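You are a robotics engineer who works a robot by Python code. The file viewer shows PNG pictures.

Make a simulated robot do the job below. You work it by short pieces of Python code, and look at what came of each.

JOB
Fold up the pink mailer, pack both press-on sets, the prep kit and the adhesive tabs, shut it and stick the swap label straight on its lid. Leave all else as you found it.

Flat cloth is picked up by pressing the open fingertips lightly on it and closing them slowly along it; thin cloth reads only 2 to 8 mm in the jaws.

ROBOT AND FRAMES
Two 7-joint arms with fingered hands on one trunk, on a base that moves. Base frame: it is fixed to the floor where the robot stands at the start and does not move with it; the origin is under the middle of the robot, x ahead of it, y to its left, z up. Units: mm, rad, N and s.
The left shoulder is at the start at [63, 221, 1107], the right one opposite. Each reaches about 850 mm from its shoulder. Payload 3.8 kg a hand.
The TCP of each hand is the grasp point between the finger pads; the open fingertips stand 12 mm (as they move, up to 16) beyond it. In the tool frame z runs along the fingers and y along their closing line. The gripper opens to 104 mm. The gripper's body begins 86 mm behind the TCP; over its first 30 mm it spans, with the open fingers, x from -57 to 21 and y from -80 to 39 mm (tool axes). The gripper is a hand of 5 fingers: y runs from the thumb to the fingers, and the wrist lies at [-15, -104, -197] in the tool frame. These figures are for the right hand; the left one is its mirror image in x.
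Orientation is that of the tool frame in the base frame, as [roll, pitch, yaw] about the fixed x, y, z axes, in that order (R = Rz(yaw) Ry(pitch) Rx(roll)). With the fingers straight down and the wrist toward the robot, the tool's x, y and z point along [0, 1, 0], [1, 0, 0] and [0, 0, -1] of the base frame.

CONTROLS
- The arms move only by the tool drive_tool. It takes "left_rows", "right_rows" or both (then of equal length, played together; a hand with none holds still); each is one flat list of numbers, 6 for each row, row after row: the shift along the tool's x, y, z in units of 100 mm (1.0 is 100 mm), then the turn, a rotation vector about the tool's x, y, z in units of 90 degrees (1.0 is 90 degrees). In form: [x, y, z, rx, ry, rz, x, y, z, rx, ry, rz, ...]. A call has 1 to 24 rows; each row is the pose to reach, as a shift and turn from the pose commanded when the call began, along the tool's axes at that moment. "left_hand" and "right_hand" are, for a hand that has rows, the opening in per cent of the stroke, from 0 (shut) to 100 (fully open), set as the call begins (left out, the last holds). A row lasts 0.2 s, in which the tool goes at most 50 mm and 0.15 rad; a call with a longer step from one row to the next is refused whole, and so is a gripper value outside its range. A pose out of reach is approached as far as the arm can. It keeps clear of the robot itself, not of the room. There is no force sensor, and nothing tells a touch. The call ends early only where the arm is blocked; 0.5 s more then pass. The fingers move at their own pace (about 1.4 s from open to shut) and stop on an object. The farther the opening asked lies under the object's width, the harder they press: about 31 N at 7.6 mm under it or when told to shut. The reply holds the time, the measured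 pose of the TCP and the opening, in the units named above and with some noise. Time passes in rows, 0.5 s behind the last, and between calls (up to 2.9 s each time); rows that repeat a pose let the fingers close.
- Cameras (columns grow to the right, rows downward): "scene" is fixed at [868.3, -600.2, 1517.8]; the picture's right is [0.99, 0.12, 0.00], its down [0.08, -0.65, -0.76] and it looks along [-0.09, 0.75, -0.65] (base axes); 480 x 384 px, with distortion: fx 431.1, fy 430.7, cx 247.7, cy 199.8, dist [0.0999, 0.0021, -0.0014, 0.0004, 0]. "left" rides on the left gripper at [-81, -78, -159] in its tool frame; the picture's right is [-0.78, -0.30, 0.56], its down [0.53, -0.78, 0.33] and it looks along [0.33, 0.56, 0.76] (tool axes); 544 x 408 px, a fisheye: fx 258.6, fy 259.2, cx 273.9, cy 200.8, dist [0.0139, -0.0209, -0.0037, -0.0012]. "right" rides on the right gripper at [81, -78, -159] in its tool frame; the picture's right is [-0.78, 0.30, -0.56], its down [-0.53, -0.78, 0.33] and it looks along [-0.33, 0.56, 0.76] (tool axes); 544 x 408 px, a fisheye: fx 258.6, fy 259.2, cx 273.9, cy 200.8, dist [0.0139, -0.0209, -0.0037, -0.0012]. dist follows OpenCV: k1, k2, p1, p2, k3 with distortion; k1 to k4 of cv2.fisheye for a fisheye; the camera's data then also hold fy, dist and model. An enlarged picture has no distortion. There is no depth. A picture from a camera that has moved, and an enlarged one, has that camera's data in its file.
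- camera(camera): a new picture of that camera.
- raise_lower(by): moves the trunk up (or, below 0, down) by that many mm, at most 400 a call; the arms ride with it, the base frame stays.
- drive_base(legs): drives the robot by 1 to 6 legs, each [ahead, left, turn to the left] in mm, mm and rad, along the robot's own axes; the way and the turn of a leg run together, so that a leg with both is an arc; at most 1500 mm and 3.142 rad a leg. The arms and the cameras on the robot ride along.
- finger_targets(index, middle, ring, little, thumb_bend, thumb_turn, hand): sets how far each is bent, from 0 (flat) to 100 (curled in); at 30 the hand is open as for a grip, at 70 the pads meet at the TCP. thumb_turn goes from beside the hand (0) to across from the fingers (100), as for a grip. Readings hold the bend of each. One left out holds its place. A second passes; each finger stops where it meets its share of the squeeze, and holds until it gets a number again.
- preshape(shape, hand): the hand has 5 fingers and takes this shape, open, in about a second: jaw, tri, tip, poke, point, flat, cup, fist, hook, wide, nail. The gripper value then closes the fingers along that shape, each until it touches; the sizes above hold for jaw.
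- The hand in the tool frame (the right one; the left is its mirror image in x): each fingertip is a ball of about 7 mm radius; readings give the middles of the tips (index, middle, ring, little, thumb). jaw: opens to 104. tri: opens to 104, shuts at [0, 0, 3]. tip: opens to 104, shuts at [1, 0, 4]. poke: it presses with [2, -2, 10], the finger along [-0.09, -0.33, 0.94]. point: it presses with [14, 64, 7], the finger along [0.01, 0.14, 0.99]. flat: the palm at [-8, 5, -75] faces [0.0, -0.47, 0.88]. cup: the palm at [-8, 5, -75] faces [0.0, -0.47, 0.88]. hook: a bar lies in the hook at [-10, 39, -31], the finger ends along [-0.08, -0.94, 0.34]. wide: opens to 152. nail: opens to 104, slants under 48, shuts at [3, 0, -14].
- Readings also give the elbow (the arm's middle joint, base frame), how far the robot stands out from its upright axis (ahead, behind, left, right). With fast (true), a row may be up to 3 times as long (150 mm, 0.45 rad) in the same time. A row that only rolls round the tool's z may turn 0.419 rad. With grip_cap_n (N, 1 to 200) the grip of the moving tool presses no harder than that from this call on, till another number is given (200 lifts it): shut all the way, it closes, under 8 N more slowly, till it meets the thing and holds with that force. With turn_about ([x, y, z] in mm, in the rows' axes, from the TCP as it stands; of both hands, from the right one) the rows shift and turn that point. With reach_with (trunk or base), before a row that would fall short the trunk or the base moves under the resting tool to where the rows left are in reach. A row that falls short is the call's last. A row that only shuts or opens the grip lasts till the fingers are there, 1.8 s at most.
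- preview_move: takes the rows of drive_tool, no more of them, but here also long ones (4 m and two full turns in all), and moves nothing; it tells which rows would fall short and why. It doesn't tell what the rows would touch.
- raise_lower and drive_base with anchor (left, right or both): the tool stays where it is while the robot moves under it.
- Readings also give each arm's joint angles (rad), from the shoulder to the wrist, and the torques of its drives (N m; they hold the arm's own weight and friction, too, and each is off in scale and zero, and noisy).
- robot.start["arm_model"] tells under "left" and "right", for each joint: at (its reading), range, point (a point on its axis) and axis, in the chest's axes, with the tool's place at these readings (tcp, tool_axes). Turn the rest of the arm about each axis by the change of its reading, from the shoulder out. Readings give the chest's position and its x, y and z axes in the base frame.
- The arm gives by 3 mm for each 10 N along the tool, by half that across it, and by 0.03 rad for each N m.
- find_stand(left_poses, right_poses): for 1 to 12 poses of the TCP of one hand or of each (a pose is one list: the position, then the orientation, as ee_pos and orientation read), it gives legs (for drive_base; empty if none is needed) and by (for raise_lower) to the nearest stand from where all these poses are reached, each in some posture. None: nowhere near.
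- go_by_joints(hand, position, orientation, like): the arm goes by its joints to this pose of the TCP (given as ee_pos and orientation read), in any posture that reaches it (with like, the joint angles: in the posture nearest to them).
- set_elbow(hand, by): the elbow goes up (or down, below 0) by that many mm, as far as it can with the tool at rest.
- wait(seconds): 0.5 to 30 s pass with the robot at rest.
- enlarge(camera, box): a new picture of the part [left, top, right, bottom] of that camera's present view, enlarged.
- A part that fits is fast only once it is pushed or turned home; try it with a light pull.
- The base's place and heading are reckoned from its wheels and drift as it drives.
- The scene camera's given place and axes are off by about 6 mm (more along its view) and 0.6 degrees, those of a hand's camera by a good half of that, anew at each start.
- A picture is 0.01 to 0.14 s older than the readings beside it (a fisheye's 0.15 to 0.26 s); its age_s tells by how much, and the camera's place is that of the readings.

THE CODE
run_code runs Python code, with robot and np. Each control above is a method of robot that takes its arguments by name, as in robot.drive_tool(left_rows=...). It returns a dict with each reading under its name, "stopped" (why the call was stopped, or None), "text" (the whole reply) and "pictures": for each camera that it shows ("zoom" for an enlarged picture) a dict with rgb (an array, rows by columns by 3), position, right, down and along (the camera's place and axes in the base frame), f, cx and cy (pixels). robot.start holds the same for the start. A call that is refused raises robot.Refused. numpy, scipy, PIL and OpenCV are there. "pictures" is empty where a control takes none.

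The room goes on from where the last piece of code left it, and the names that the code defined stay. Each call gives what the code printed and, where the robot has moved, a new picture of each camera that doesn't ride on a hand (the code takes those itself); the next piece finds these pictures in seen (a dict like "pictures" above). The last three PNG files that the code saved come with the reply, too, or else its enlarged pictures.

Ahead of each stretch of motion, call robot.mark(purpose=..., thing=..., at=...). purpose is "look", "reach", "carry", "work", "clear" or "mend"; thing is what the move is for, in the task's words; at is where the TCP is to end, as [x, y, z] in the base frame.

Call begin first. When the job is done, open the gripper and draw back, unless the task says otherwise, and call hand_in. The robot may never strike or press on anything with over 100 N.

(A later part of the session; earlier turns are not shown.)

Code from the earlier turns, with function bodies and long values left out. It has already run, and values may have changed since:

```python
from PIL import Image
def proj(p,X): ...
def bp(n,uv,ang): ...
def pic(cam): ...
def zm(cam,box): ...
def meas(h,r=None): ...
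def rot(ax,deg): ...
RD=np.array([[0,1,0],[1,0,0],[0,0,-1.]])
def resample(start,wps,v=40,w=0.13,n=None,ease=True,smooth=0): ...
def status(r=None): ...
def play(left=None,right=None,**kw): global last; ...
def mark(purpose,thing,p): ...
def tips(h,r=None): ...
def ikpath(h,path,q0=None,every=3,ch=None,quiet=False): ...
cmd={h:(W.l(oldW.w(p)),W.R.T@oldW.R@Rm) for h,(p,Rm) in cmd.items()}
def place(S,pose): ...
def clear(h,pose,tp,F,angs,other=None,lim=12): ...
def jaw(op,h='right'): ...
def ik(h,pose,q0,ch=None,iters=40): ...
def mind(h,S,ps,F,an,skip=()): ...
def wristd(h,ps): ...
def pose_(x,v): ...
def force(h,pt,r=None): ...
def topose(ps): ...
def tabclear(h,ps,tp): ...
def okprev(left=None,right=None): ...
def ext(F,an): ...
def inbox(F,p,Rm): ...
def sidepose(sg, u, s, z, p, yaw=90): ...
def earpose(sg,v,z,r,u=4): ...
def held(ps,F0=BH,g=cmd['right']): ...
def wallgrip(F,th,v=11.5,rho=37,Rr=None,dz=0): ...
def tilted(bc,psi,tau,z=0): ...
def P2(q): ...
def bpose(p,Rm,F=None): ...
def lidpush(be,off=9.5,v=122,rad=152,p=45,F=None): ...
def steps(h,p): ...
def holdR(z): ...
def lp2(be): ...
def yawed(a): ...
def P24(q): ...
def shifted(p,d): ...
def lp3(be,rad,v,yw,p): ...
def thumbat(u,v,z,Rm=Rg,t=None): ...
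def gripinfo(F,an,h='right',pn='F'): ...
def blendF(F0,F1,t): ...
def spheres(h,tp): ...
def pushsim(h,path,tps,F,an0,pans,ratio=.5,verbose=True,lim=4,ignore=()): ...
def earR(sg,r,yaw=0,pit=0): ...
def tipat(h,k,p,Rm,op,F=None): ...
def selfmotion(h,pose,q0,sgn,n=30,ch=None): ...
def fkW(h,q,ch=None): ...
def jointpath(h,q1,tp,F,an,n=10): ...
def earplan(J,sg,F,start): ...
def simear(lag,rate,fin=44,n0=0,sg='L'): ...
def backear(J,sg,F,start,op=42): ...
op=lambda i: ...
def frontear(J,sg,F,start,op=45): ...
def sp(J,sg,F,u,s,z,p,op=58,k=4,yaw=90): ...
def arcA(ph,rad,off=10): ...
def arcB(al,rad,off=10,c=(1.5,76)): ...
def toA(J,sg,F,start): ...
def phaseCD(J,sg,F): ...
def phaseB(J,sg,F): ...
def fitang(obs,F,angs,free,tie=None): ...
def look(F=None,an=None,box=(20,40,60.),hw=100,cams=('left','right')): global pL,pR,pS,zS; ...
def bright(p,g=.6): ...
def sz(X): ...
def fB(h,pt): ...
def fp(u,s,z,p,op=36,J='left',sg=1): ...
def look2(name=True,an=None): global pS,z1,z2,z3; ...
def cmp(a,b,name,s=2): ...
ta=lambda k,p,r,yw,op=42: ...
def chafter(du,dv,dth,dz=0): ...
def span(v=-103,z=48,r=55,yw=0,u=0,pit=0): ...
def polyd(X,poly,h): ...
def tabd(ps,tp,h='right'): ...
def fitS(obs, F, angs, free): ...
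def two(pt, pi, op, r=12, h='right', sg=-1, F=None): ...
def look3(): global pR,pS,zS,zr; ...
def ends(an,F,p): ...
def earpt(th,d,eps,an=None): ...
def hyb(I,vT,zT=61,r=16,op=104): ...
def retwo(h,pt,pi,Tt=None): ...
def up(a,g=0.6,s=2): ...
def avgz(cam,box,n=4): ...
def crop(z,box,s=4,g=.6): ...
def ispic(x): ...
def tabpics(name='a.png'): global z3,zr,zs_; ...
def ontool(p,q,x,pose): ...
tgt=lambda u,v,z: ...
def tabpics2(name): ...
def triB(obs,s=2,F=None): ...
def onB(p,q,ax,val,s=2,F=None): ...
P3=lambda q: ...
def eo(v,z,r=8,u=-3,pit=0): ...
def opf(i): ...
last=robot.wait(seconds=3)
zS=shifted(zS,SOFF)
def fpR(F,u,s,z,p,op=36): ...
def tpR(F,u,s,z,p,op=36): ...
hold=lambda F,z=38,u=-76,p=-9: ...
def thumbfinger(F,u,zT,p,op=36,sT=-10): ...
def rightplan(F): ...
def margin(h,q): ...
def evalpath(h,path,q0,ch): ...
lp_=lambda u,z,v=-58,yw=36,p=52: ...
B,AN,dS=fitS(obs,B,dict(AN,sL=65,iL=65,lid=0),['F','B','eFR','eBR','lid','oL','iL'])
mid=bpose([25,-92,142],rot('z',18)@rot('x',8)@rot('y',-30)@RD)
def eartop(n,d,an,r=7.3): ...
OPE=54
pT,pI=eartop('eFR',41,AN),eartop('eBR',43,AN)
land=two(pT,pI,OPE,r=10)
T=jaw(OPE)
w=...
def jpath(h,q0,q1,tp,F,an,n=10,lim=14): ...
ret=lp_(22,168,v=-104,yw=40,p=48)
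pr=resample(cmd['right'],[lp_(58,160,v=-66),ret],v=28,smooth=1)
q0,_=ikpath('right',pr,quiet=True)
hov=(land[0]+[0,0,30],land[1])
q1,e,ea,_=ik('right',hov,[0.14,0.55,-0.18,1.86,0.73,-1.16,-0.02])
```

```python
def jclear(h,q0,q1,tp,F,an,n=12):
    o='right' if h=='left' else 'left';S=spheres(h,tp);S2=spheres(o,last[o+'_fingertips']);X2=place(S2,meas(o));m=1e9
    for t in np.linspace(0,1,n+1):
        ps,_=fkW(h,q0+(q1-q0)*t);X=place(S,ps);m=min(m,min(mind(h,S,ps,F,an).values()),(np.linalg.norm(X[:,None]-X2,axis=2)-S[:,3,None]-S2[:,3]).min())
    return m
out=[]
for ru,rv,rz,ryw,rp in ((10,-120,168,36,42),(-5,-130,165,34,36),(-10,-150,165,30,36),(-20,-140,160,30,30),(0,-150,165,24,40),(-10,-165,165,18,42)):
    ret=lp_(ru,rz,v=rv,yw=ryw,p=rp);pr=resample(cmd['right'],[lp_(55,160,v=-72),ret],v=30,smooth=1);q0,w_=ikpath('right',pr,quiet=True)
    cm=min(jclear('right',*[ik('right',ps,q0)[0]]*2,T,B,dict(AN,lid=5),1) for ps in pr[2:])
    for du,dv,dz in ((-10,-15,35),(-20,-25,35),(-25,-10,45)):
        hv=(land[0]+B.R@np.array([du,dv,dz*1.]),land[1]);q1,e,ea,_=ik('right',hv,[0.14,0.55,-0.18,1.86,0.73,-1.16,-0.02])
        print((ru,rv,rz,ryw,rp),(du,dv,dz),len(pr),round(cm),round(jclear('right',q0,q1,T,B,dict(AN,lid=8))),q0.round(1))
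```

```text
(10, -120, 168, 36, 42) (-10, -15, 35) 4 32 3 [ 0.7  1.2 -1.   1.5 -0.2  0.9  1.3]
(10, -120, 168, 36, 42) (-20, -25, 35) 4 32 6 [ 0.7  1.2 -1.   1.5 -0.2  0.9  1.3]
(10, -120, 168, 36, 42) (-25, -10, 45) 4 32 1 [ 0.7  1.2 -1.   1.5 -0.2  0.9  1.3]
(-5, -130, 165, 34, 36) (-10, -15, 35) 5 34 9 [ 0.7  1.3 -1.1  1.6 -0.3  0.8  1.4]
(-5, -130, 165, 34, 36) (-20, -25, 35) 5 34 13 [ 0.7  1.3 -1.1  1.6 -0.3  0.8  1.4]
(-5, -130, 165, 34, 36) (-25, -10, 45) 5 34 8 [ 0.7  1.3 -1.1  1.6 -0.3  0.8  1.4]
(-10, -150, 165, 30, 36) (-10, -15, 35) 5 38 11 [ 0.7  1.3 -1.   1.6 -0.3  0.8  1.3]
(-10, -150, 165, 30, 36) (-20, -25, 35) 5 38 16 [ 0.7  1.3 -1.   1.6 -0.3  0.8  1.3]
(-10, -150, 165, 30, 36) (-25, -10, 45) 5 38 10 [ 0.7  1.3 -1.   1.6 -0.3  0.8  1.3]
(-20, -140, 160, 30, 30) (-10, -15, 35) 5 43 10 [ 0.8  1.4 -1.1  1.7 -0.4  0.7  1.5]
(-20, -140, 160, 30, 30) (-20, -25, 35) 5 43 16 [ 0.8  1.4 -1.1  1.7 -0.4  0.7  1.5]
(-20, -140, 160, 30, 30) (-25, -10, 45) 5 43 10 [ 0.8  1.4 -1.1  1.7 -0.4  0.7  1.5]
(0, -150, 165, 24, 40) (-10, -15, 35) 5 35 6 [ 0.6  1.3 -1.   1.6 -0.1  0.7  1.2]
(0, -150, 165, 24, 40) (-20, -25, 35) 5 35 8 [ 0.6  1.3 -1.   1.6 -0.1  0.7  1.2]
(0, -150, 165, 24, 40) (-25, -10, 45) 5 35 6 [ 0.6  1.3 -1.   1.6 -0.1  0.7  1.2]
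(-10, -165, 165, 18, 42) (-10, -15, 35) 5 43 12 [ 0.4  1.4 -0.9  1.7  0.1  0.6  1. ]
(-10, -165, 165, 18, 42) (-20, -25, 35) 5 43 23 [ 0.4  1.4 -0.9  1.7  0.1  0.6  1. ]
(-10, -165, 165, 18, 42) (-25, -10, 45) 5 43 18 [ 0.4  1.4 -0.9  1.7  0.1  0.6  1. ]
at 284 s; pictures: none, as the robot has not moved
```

```python
ret=lp_(-12,165,v=-168,yw=16,p=42);pr=resample(cmd['right'],[lp_(52,160,v=-70),ret],v=32,smooth=1)
print([clear('right',ps,T,B,dict(AN,lid=5),('left',meas('left'),last['left_fingertips']),10) for ps in pr])
if okprev(right=pr):
    mark('mend','pink mailer: stand the long walls upright by the right ears',hov[0])
    play(right=pr,right_hand=OPE/1.04);status()
    look(B,dict(AN,lid=5),box=(0,0,60.),hw=90)
```

```text
['dR/little:2 lid/little:2 lid/ring:4 lid/middle:10', '', '', '', '']
left pos [-63.8 -60.5  46.9] err [-2.3 -2.1  8.9] roterr [-0.2 -1.5 -0.5] open 0.0 q [ 1.13 -0.05 -1.68  1.56  0.63 -1.72  2.07]
right pos [ 109.7 -181.8  150.5] err [-0.1 -0.5  0.8] roterr [ 0.4 -0.1  0.1] open 54.1 q [ 0.38  1.41 -0.83  1.7   0.18  0.57  0.99]
t 285.8 stopped None
at 286 s; pictures: scene, s.png, l.png, r.png
```

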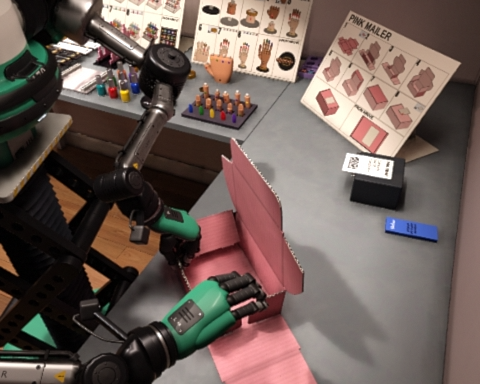

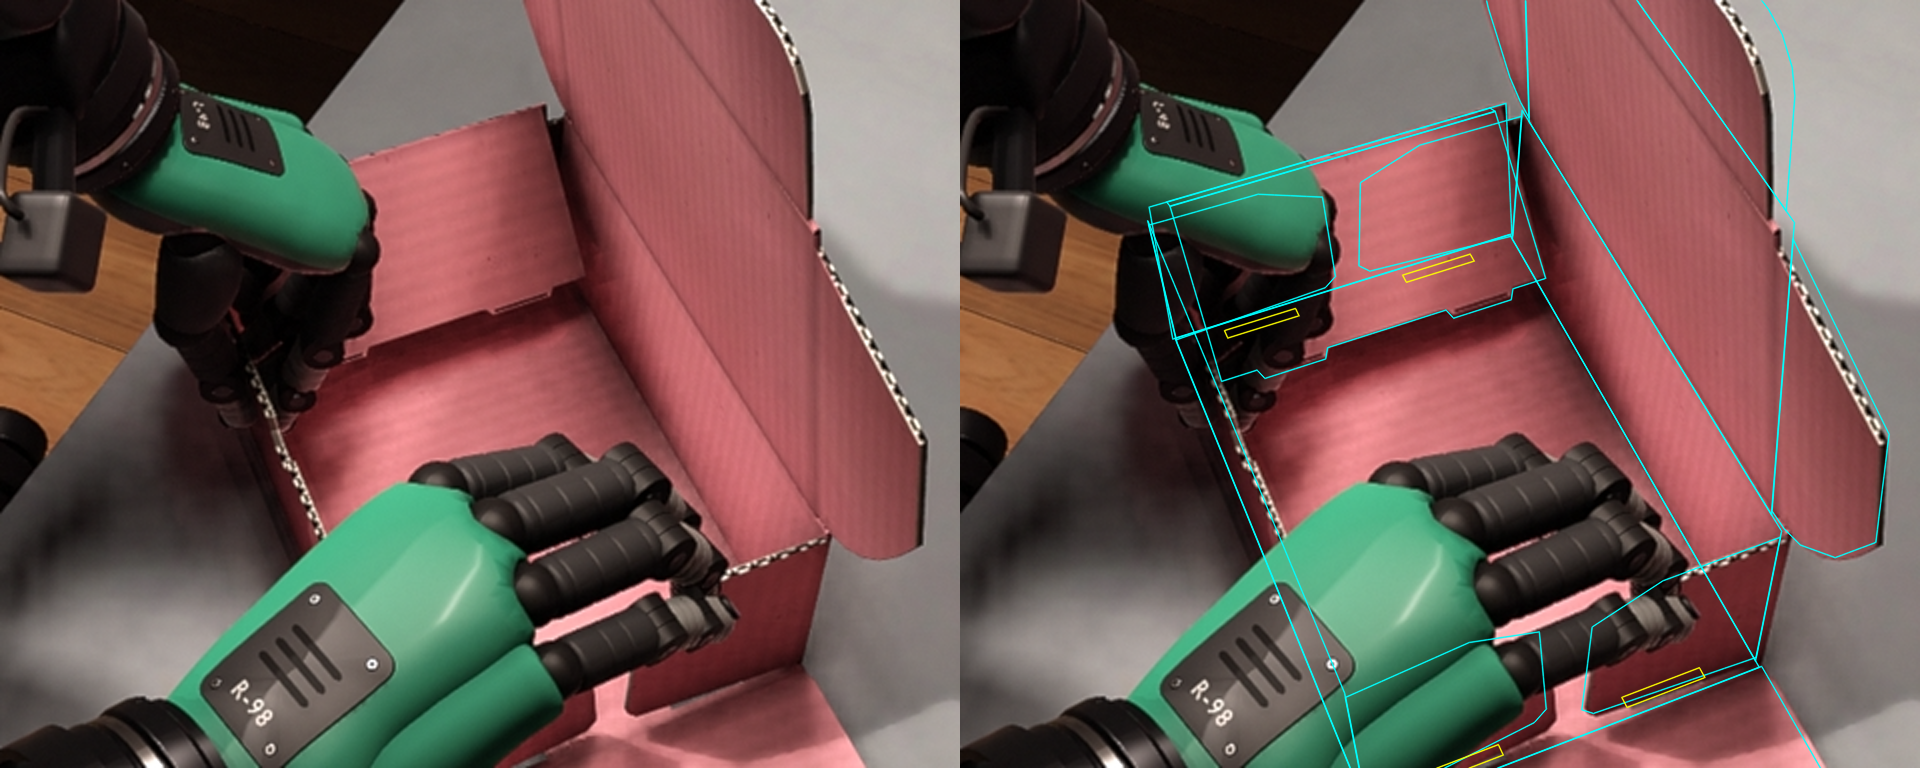

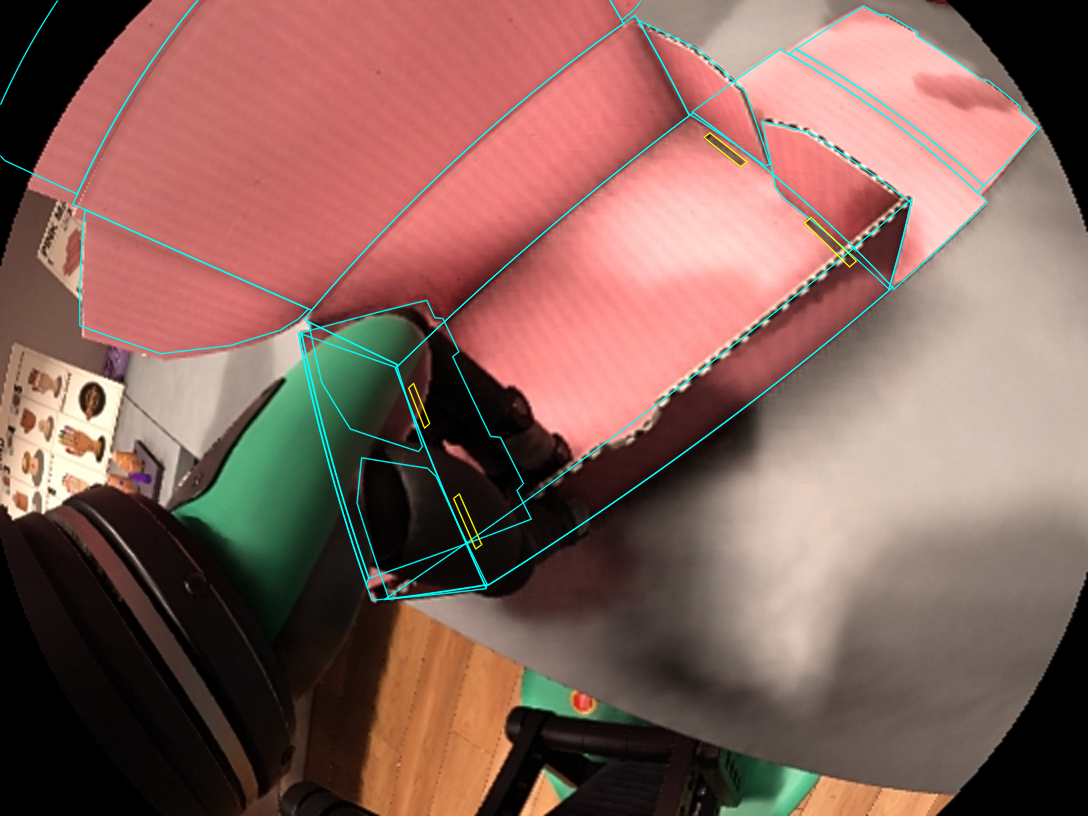

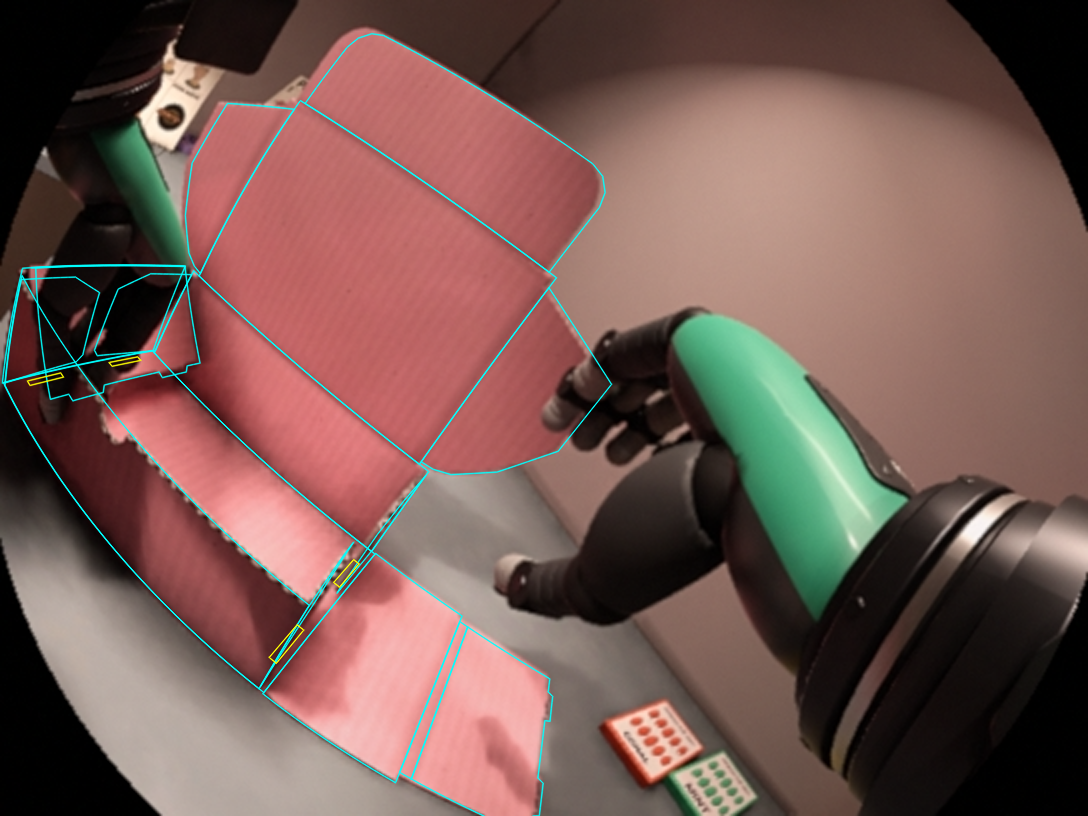

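```python
AN['lid']=6.5
hv=(land[0]+B.R@np.array([-20,-25,35.]),land[1]);q1,e,ea,_=ik('right',hv,[0.14,0.55,-0.18,1.86,0.73,-1.16,-0.02]);q0=np.array(last['right_joint angles'])
cl=jclear('right',q0,q1,T,B,AN);print(cl,q1.round(2))
def gojoint(h,ps,q):
    global last
    t_=topose(ps);last=robot.go_by_joints(hand=h,position=t_[:3],orientation=t_[3:],like=[float(a) for a in q]);cmd[h]=ps
if cl>15:
    gojoint('right',hv,q1);status()
    hov=(land[0]+[0,0,11],land[1]);pr=resample(cmd['right'],[(land[0]+B.R@np.array([-4,-5,20.]),land[1]),hov],v=18,smooth=1)
    if okprev(right=pr):
        play(right=pr);print(B.l(tips('right')).round(1))
        pR=pic('right');q=proj(pR,meas('right')[0][None])[0];zr=avgz('right',[q[0]-85,q[1]-70,q[0]+55,q[1]+70],2);Image.fromarray(crop(zr,[0,0,544,544],2)).save('a.png')
        pL=pic('left');q=proj(pL,meas('right')[0][None])[0];zl=avgz('left',[q[0]-55,max(0,q[1]-45),q[0]+55,max(0,q[1]-45)+110],2);Image.fromarray(crop(zl,[0,0,544,544],2)).save('b.png')
```

```text
27.24082340853858 [ 0.25  0.67 -0.07  1.81  0.96 -1.28 -0.09]
left pos [-63.5 -60.2  46.8] err [-1.9 -1.8  8.8] roterr [-0.6 -1.2 -0.6] open 0.0 q [ 1.13 -0.04 -1.68  1.56  0.63 -1.71  2.07]
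right pos [ 107.7 -154.7  114.9] err [ 0.6 -0.9 -0. ] roterr [ 0.1  0.  -0.2] open 54.1 q [ 0.25  0.69 -0.08  1.8   0.98 -1.27 -0.08]
t 289.1 stopped None
[[  35.1 -117.8   88.8]
 [  32.5 -134.    85.4]
 [  31.1 -150.3   85.6]
 [  29.8 -168.6   95.2]
 [ -33.  -113.3   87.7]]
at 290 s; pictures: scene, a.png, b.png
```

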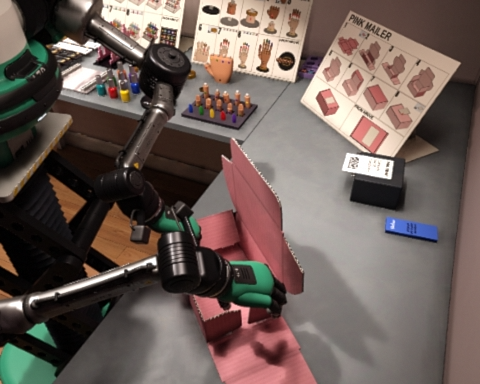

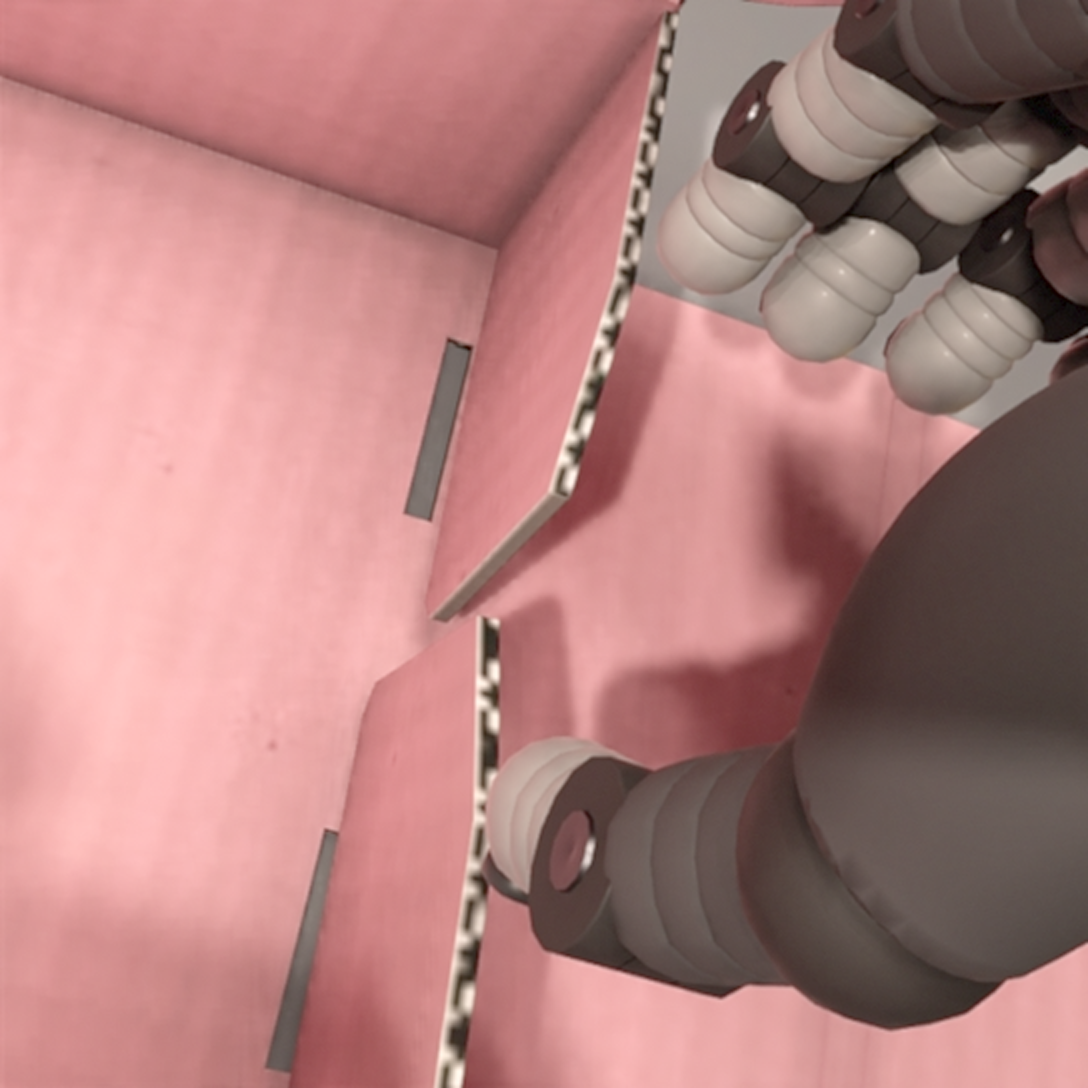

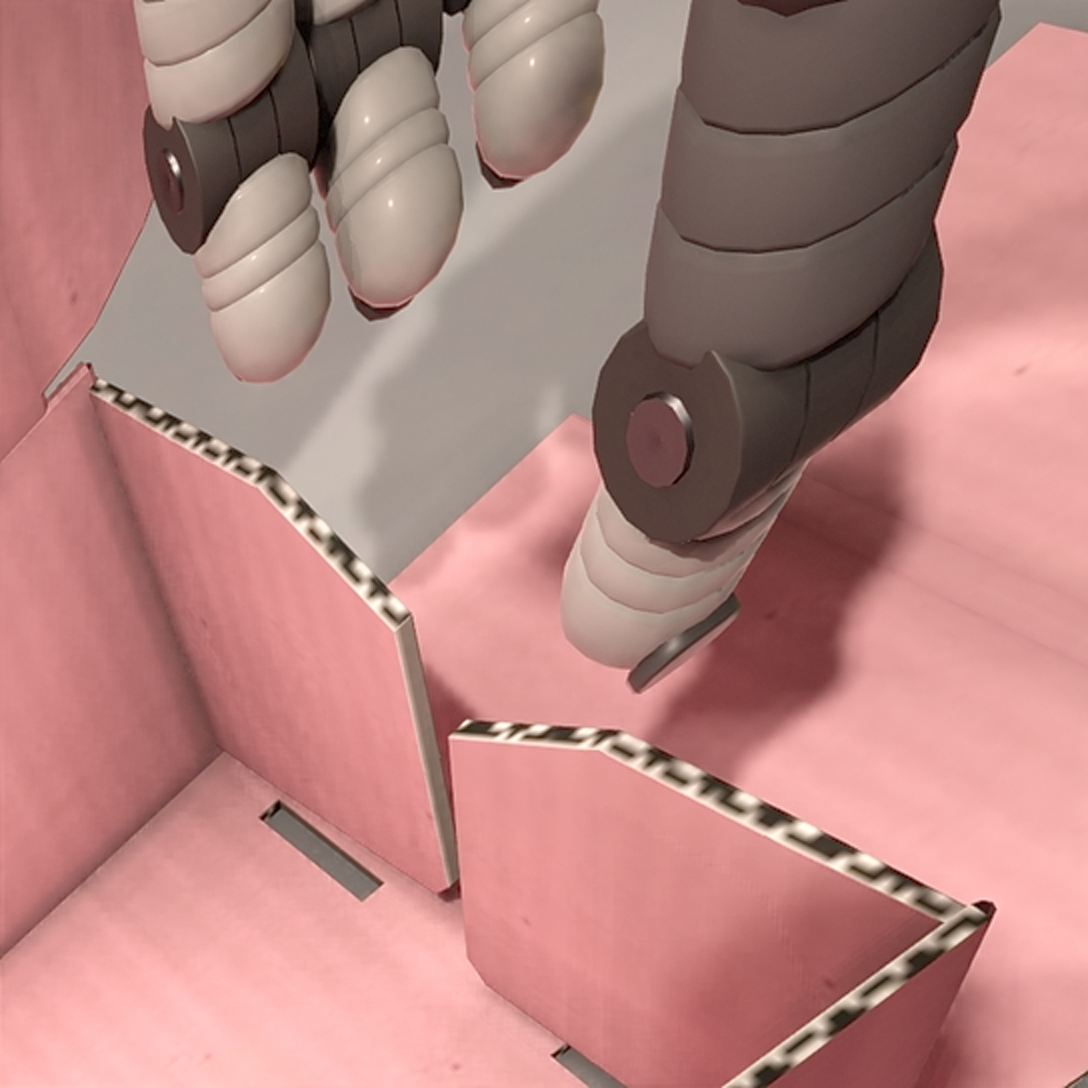

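```python
cB=triB([(zr,(623,300)),(zl,(266,476))]);tB=triB([(zr,(562,492)),(zl,(404,620))]);tF=triB([(zr,(489,620)),(zl,(460,728))]);cF=triB([(zr,(482,820)),(zl,(610,738))])
print(cB,tB,cF,tF,sep='\n');print('tips',triB([(zr,(714,240)),(zl,(268,315))]),B.l(tips('right'))[[0,4]].round(1))
print('px',proj(zr,tips('right')[[0,4]])*2,proj(zl,tips('right')[[0,4]])*2)
print('model',[bp(n,[[su*142.2,-160.2],[su*129.2,-185.4]],AN).round(1) for n,su in (('eBR',1),('eFR',-1))])
print(onB(zr,(623,300),2,71),onB(zr,(482,820),2,69.5),onB(zl,(266,476),2,71),onB(zl,(610,738),2,69.5))
```

```text
(array([  31. , -112. ,   75.7]), array([1.3, 1.3]))
(array([  10.9, -114.8,   60.2]), array([0.4, 0.4]))
(array([ -30.9, -111.3,   68.8]), array([0.2, 0.2]))
(array([  -5.7, -110.4,   56.2]), array([0.5, 0.5]))
tips (array([  34.7, -117.5,   89.8]), array([0.8, 0.8])) [[  35.1 -117.8   88.8]
 [ -33.  -113.3   87.7]]
px [[706.97343833 236.40202736]
 [555.54565934 817.11837081]] [[274.89269318 316.63529939]
 [650.65886456 584.83057452]]
model [array([[  35. , -116. ,   70.9],
       [   8.9, -116.3,   59.8]]), array([[ -33.3, -111.9,   69.7],
       [  -7.7, -109.8,   57.9]])]
[  33.  -114.6   71. ] [ -31.1 -111.3   69.5] [  36.9 -113.6   71. ] [ -31.3 -110.7   69.5]
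at 290 s; pictures: none, as the robot has not moved
```

```python
e0=cmd['right'];off=B.R@np.array([0.8,2.5,0])
p1=[(e0[0]+off+[0,0,-7],e0[1]),(e0[0]+off+[0,0,-12],e0[1]),(e0[0]+off+[0,0,-15],e0[1])]
Rl=B.R@rot('y',1.0)@B.R.T@e0[1]
p2=[(e0[0]+off+B.R@np.array([-.6,0,-17.5]),Rl),(e0[0]+off+B.R@np.array([-1,0,-19.5]),Rl)]
if okprev(right=p1+p2):
    mark('mend','pink mailer: stand the long walls upright by the right ears',p2[-1][0])
    play(right=p1);print(B.l(tips('right'))[[0,4]].round(1),fB('right',meas('right')[0]))
    zl=zm('left',[q[0]-55,max(0,q[1]-45),q[0]+55,max(0,q[1]-45)+110]);Image.fromarray(crop(zl,[0,0,544,544],2)).save('a.png')
```

```text
[[  36.5 -115.    78.1]
 [ -31.2 -111.    77.2]] [  2.9  -1.2 -10.4]
at 291 s; pictures: scene, a.png
```

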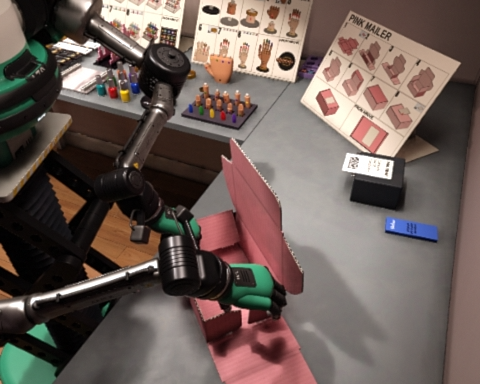

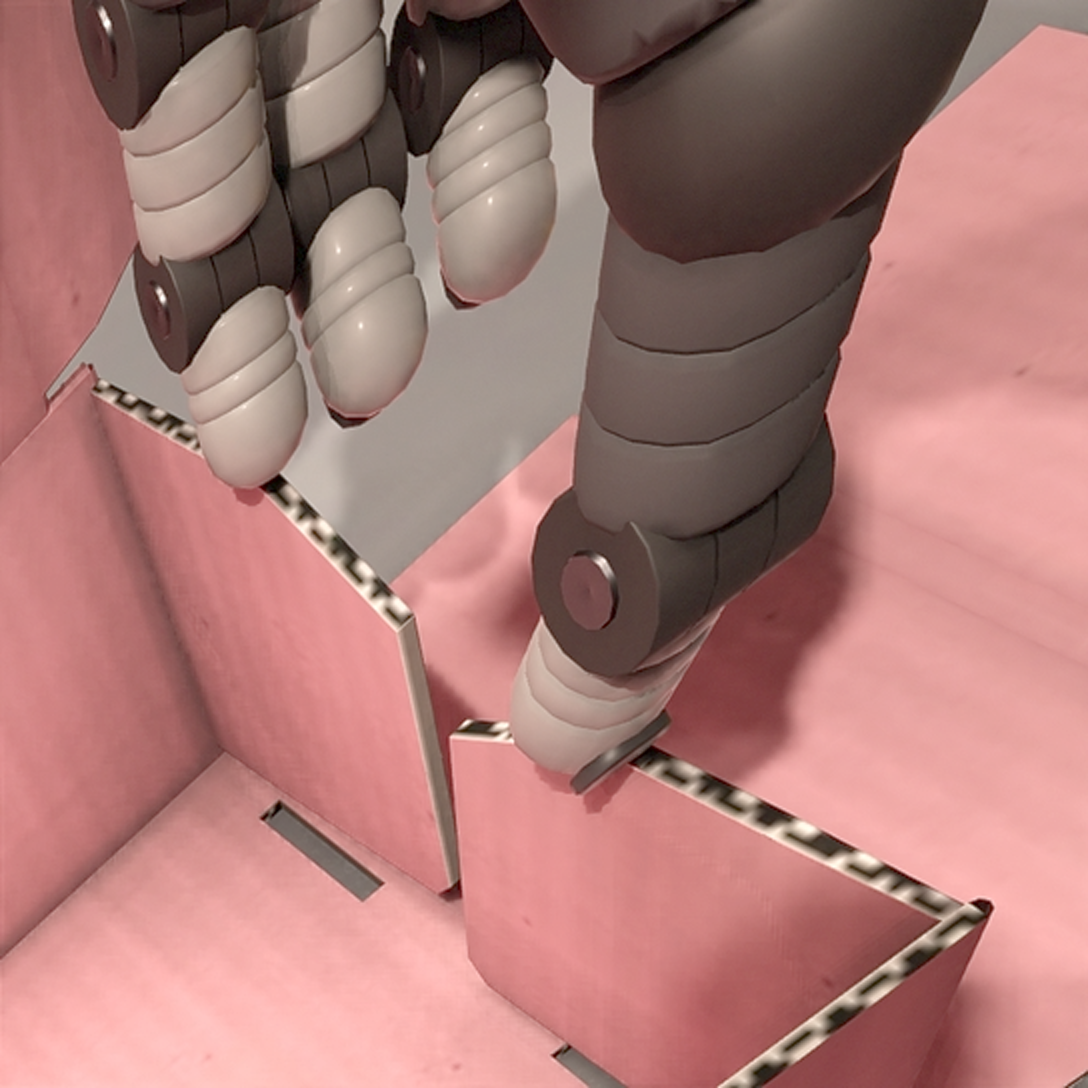

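```python
play(right=p2,right_hand=43/1.04);print(last['right_opening'],B.l(tips('right'))[[0,4]].round(1),fB('right',meas('right')[0]),fB('left',meas('left')[0]))
zl=zm('left',[q[0]-55,max(0,q[1]-45),q[0]+55,max(0,q[1]-45)+110]);Image.fromarray(crop(zl,[0,0,544,544],2)).save('a.png')
look(B,dict(AN,F=90,B=90),box=(0,50,60.),hw=70,cams=('right',))
```

```text
31.6 [[  16.6 -111.6   69.7]
 [  -8.4 -111.4   72.2]] [ 3.  -1.3 -2.4] [ 0.7 -0.8 -8.4]
at 295 s; pictures: scene, a.png, s.png, r.png
```

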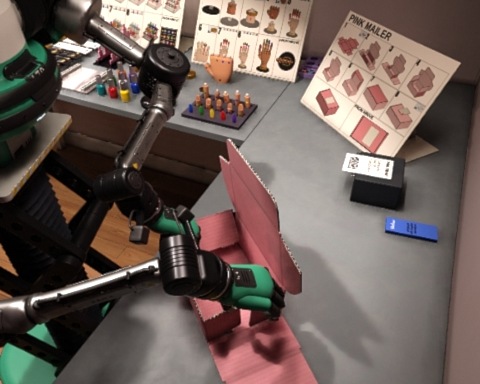

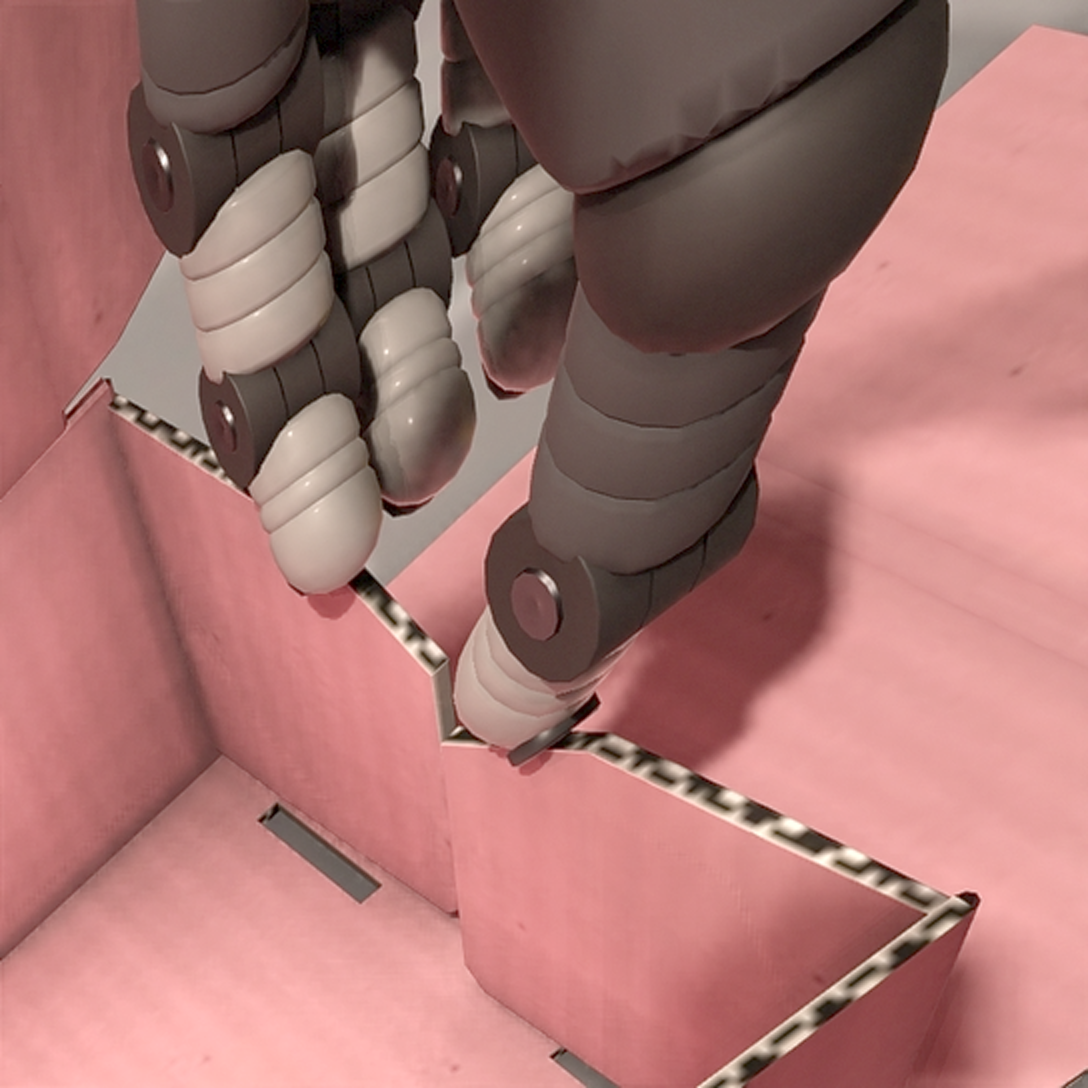

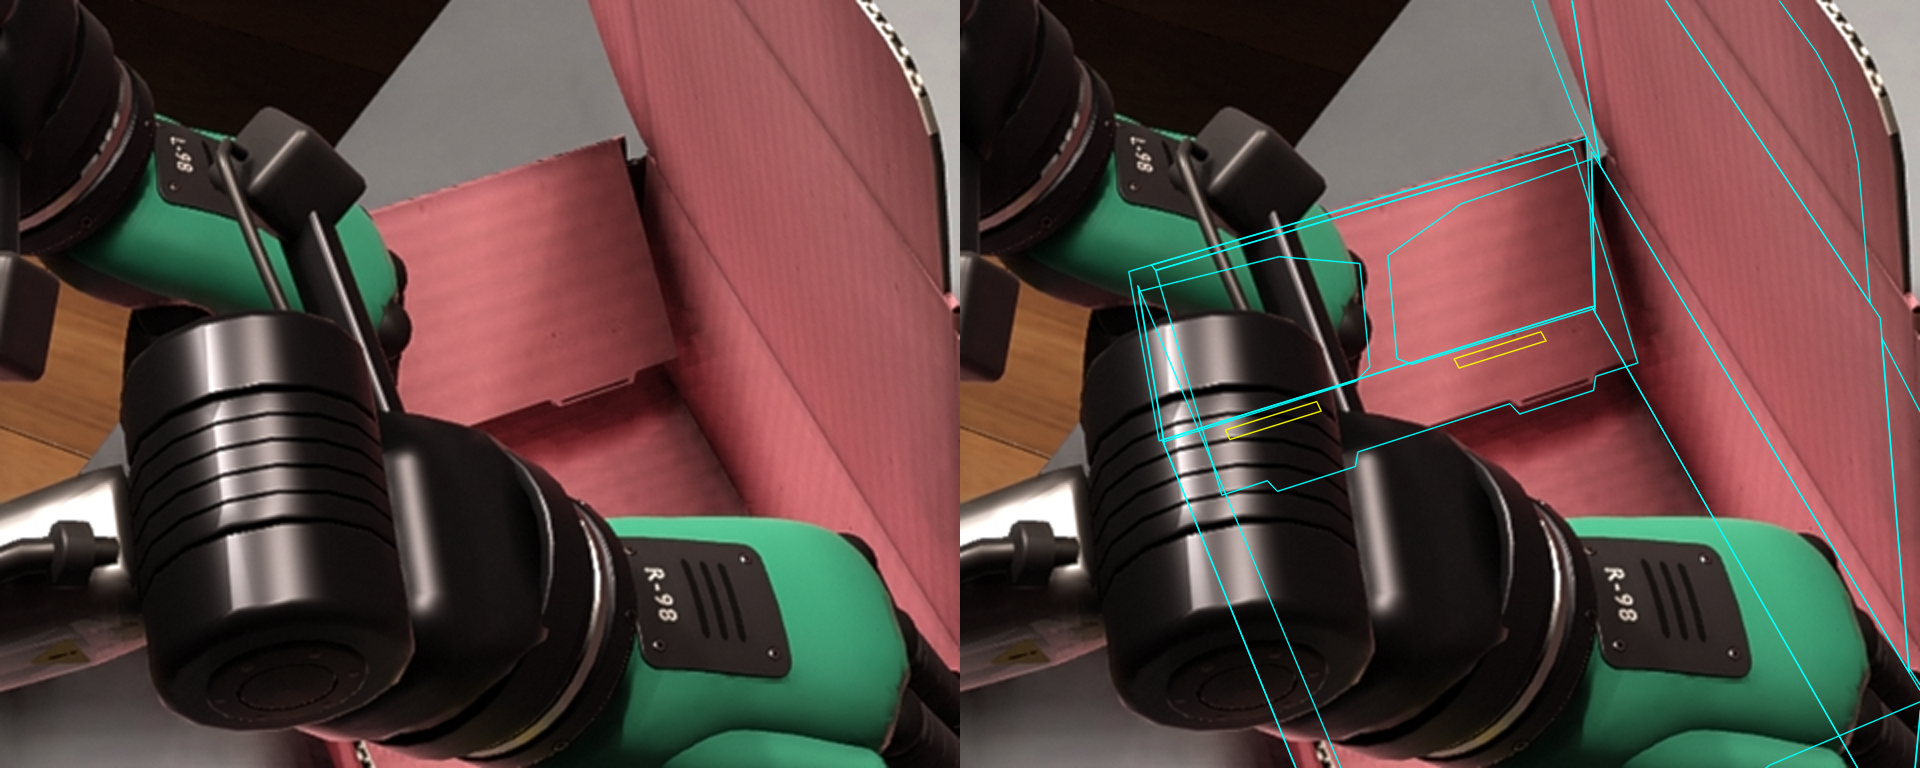

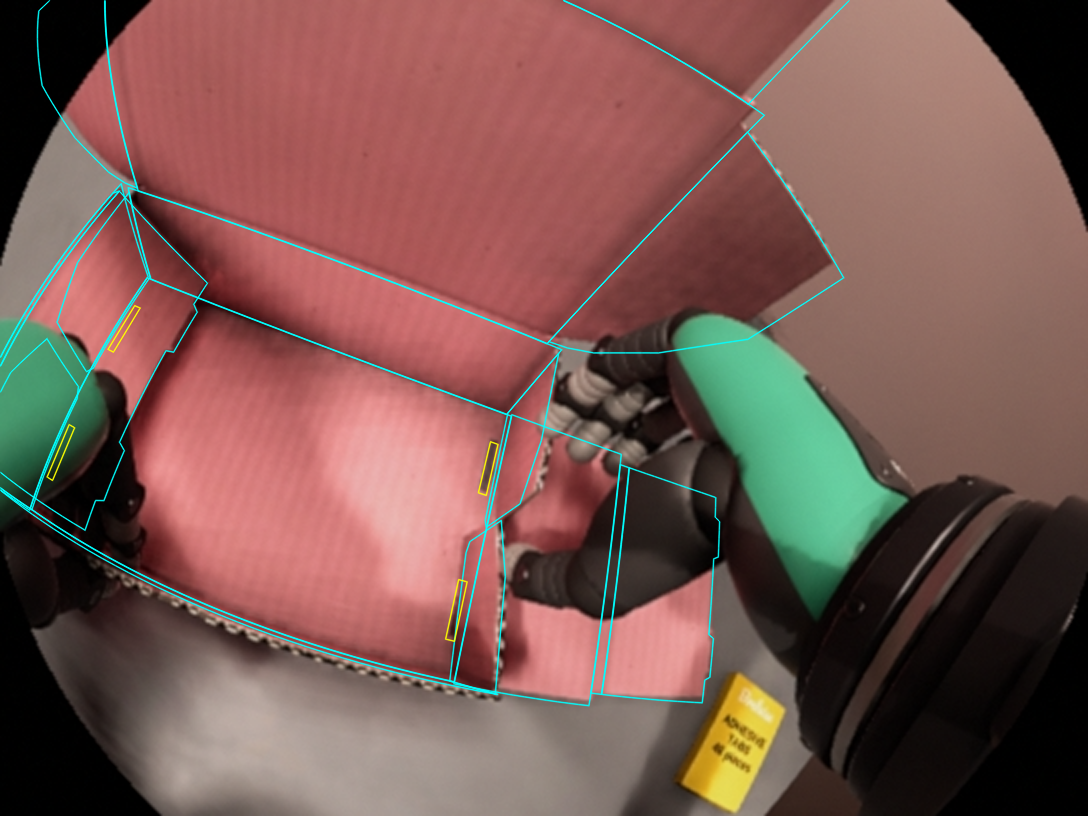

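```python
print(last['right_bend'],last['right_fingertips'],last['stopped']);status()
obs=[(zl,'base',[[39.2,-112.25]],P2((320,853))),(zl,'eBR',[[145,-115.5]],P2((113,402))),(zl,'eBR',[[129.2,-185.4]],P2((440,665))),(zl,'eFR',[[-129.2,-185.5]],P2((451,737))),(zl,'eFR',[[-142.3,-160.1]],P2((597,742))),(zl,'F',[[-147.5,-115.7]],P2((968,902))),(zl,'oR',[[75.5,-270]],P2((1034,27))),
(zS,'oL',[[75.5,192.4]],P2((626,136))),(zS,'eBL',[[145,115.5]],P2((646,158))),(zS,'iL',[[25,270]],P2((556,402))),(zS,'iL',[[68.4,270]],P2((676,358))),
(pR,'base',[[39.2,-112.25]],P2((486,468))),(pR,'F',[[-147.5,-115.7]],P2((499,697))),(pR,'iR',[[-68.4,-270]],P2((700,698))),(pR,'iL',[[68.4,270]],P2((207,282)))]
obs[6]=(zl,'iR',[[68.4,-270]],P2((1034,27)))
B1,AN1,dS=fitS(obs,B,dict(AN,B=88,F=88),['F','B','eFR','eBR','oL','iL'])
print(triB([(zl,(322,535)),(pR,(560,418))]),triB([(zl,(520,690)),(pR,(523,562))]))
```

```text
[65.0, 58.0, 54.0, 53.0, 61.0, 100.0] [[5.6, 15.0, 2.3], [-11.2, 22.8, 3.2], [-26.6, 28.9, -0.3], [-42.9, 31.7, -11.9], [2.5, -9.7, -0.6]] None
left pos [-63.3 -59.2  46.9] err [-1.7 -0.8  8.9] roterr [-0.4 -1.3 -0.4] open 0.0 q [ 1.13 -0.04 -1.68  1.56  0.63 -1.72  2.07]
right pos [ 102.3 -119.6   71.1] err [ 0.6  0.7 -0.3] roterr [ 0.  -0.1 -0.2] open 31.6 q [ 0.26  0.61 -0.18  1.75  0.87 -1.2  -0.06]
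t 292.0 stopped None
pose [ 18.2 -37.9] 45.6 dS [-3.9 -0.5  0.2] {'F': 90.1, 'B': 89.1, 'eFR': 93.7, 'eBR': 88.6, 'oL': 87.3, 'iL': 67.5} res [0.5 2.8 0.4 0.6 1.1 1.6 1.1 0.5 3.2 0.2 2.5 1.9 2.6 0.6 1.7]
(array([  67.4, -136.9,   28.6]), array([0.8, 0.8])) (array([ -23.9, -110.4,   76.8]), array([4.5, 4.5]))
at 295 s; pictures: none, as the robot has not moved
```

```python
B,AN=B1,AN1
zl=zm('left',[q[0]-55,max(0,q[1]-45),q[0]+55,max(0,q[1]-45)+110]);Image.fromarray(crop(zl,[0,0,544,544],2)).save('a.png')
zr=zm('right',[215,165,335,325]);Image.fromarray(crop(zr,[0,0,544,544],2)).save('b.png')
```

```text
at 295 s; pictures: a.png, b.png
```

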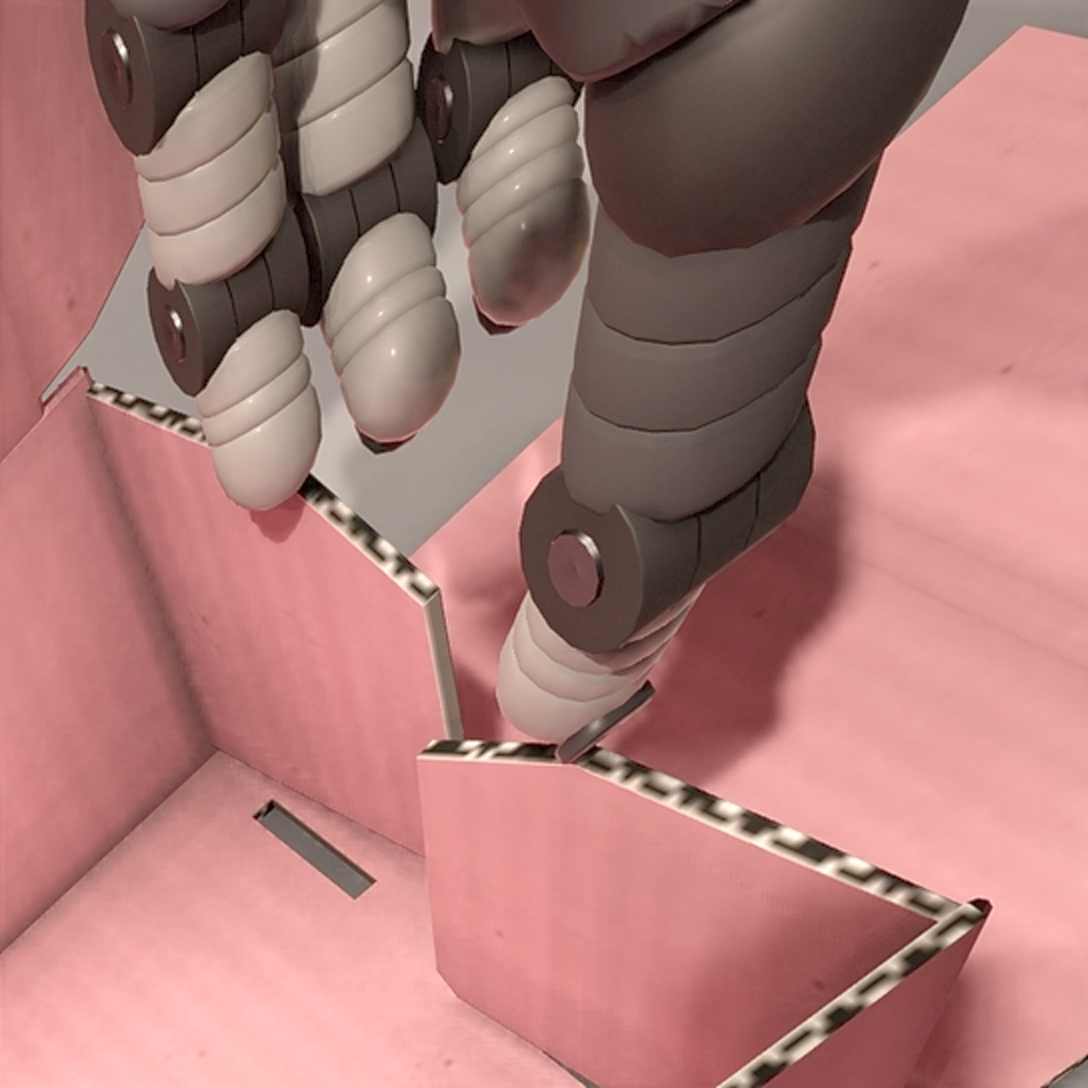

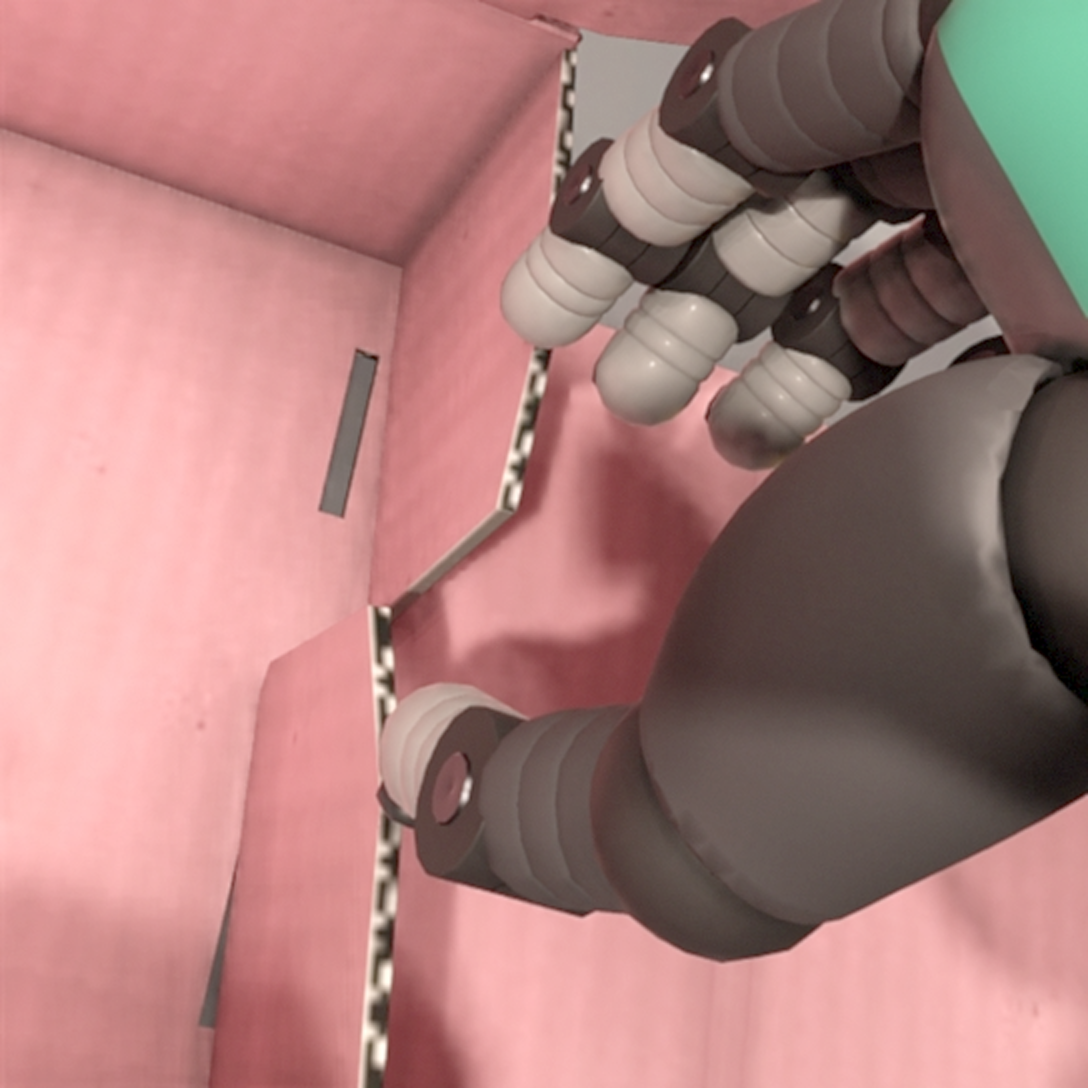

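```python
OPE=58;T=jaw(OPE)
hv=two([-36.5,-111.5,88],[36.5,-116.5,85],OPE,r=10)
pr=[(cmd['right'][0]+[0,0,9],cmd['right'][1]),hv,hv]
pl0=cmd['left'];pl=[(pl0[0]+B.R@np.array([k,0,0.]),pl0[1]) for k in (1,2.2)]
if okprev(left=pl,right=pr):
    play(left=pl,right=pr,right_hand=OPE/1.04);print(last['right_opening'],B.l(tips('right'))[[0,4]].round(1),B.l(tips('left'))[[0,4]].round(1))
```

```text
60.6 [[  38.4 -118.6   85.9]
 [ -36.9 -112.4   89. ]] [[-69.2  37.3  43. ]
 [-81.1  43.5  45.6]]
at 296 s; pictures: scene
```

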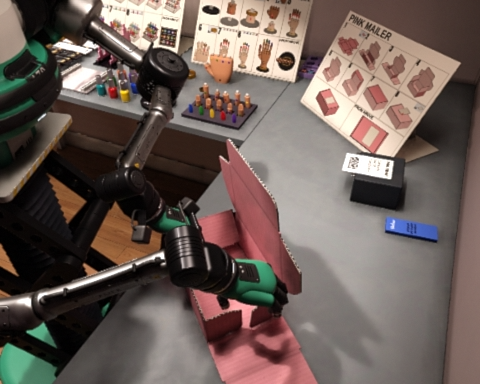

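```python
zl=zm('left',[q[0]-55,max(0,q[1]-45),q[0]+55,max(0,q[1]-45)+110]);Image.fromarray(crop(zl,[0,0,544,544],2)).save('a.png')
zr=zm('right',[215,165,335,325]);Image.fromarray(crop(zr,[0,0,544,544],2)).save('b.png')
look(box=(0,50,60.),hw=70,cams=())
```

```text
at 296 s; pictures: a.png, b.png, s.png
```

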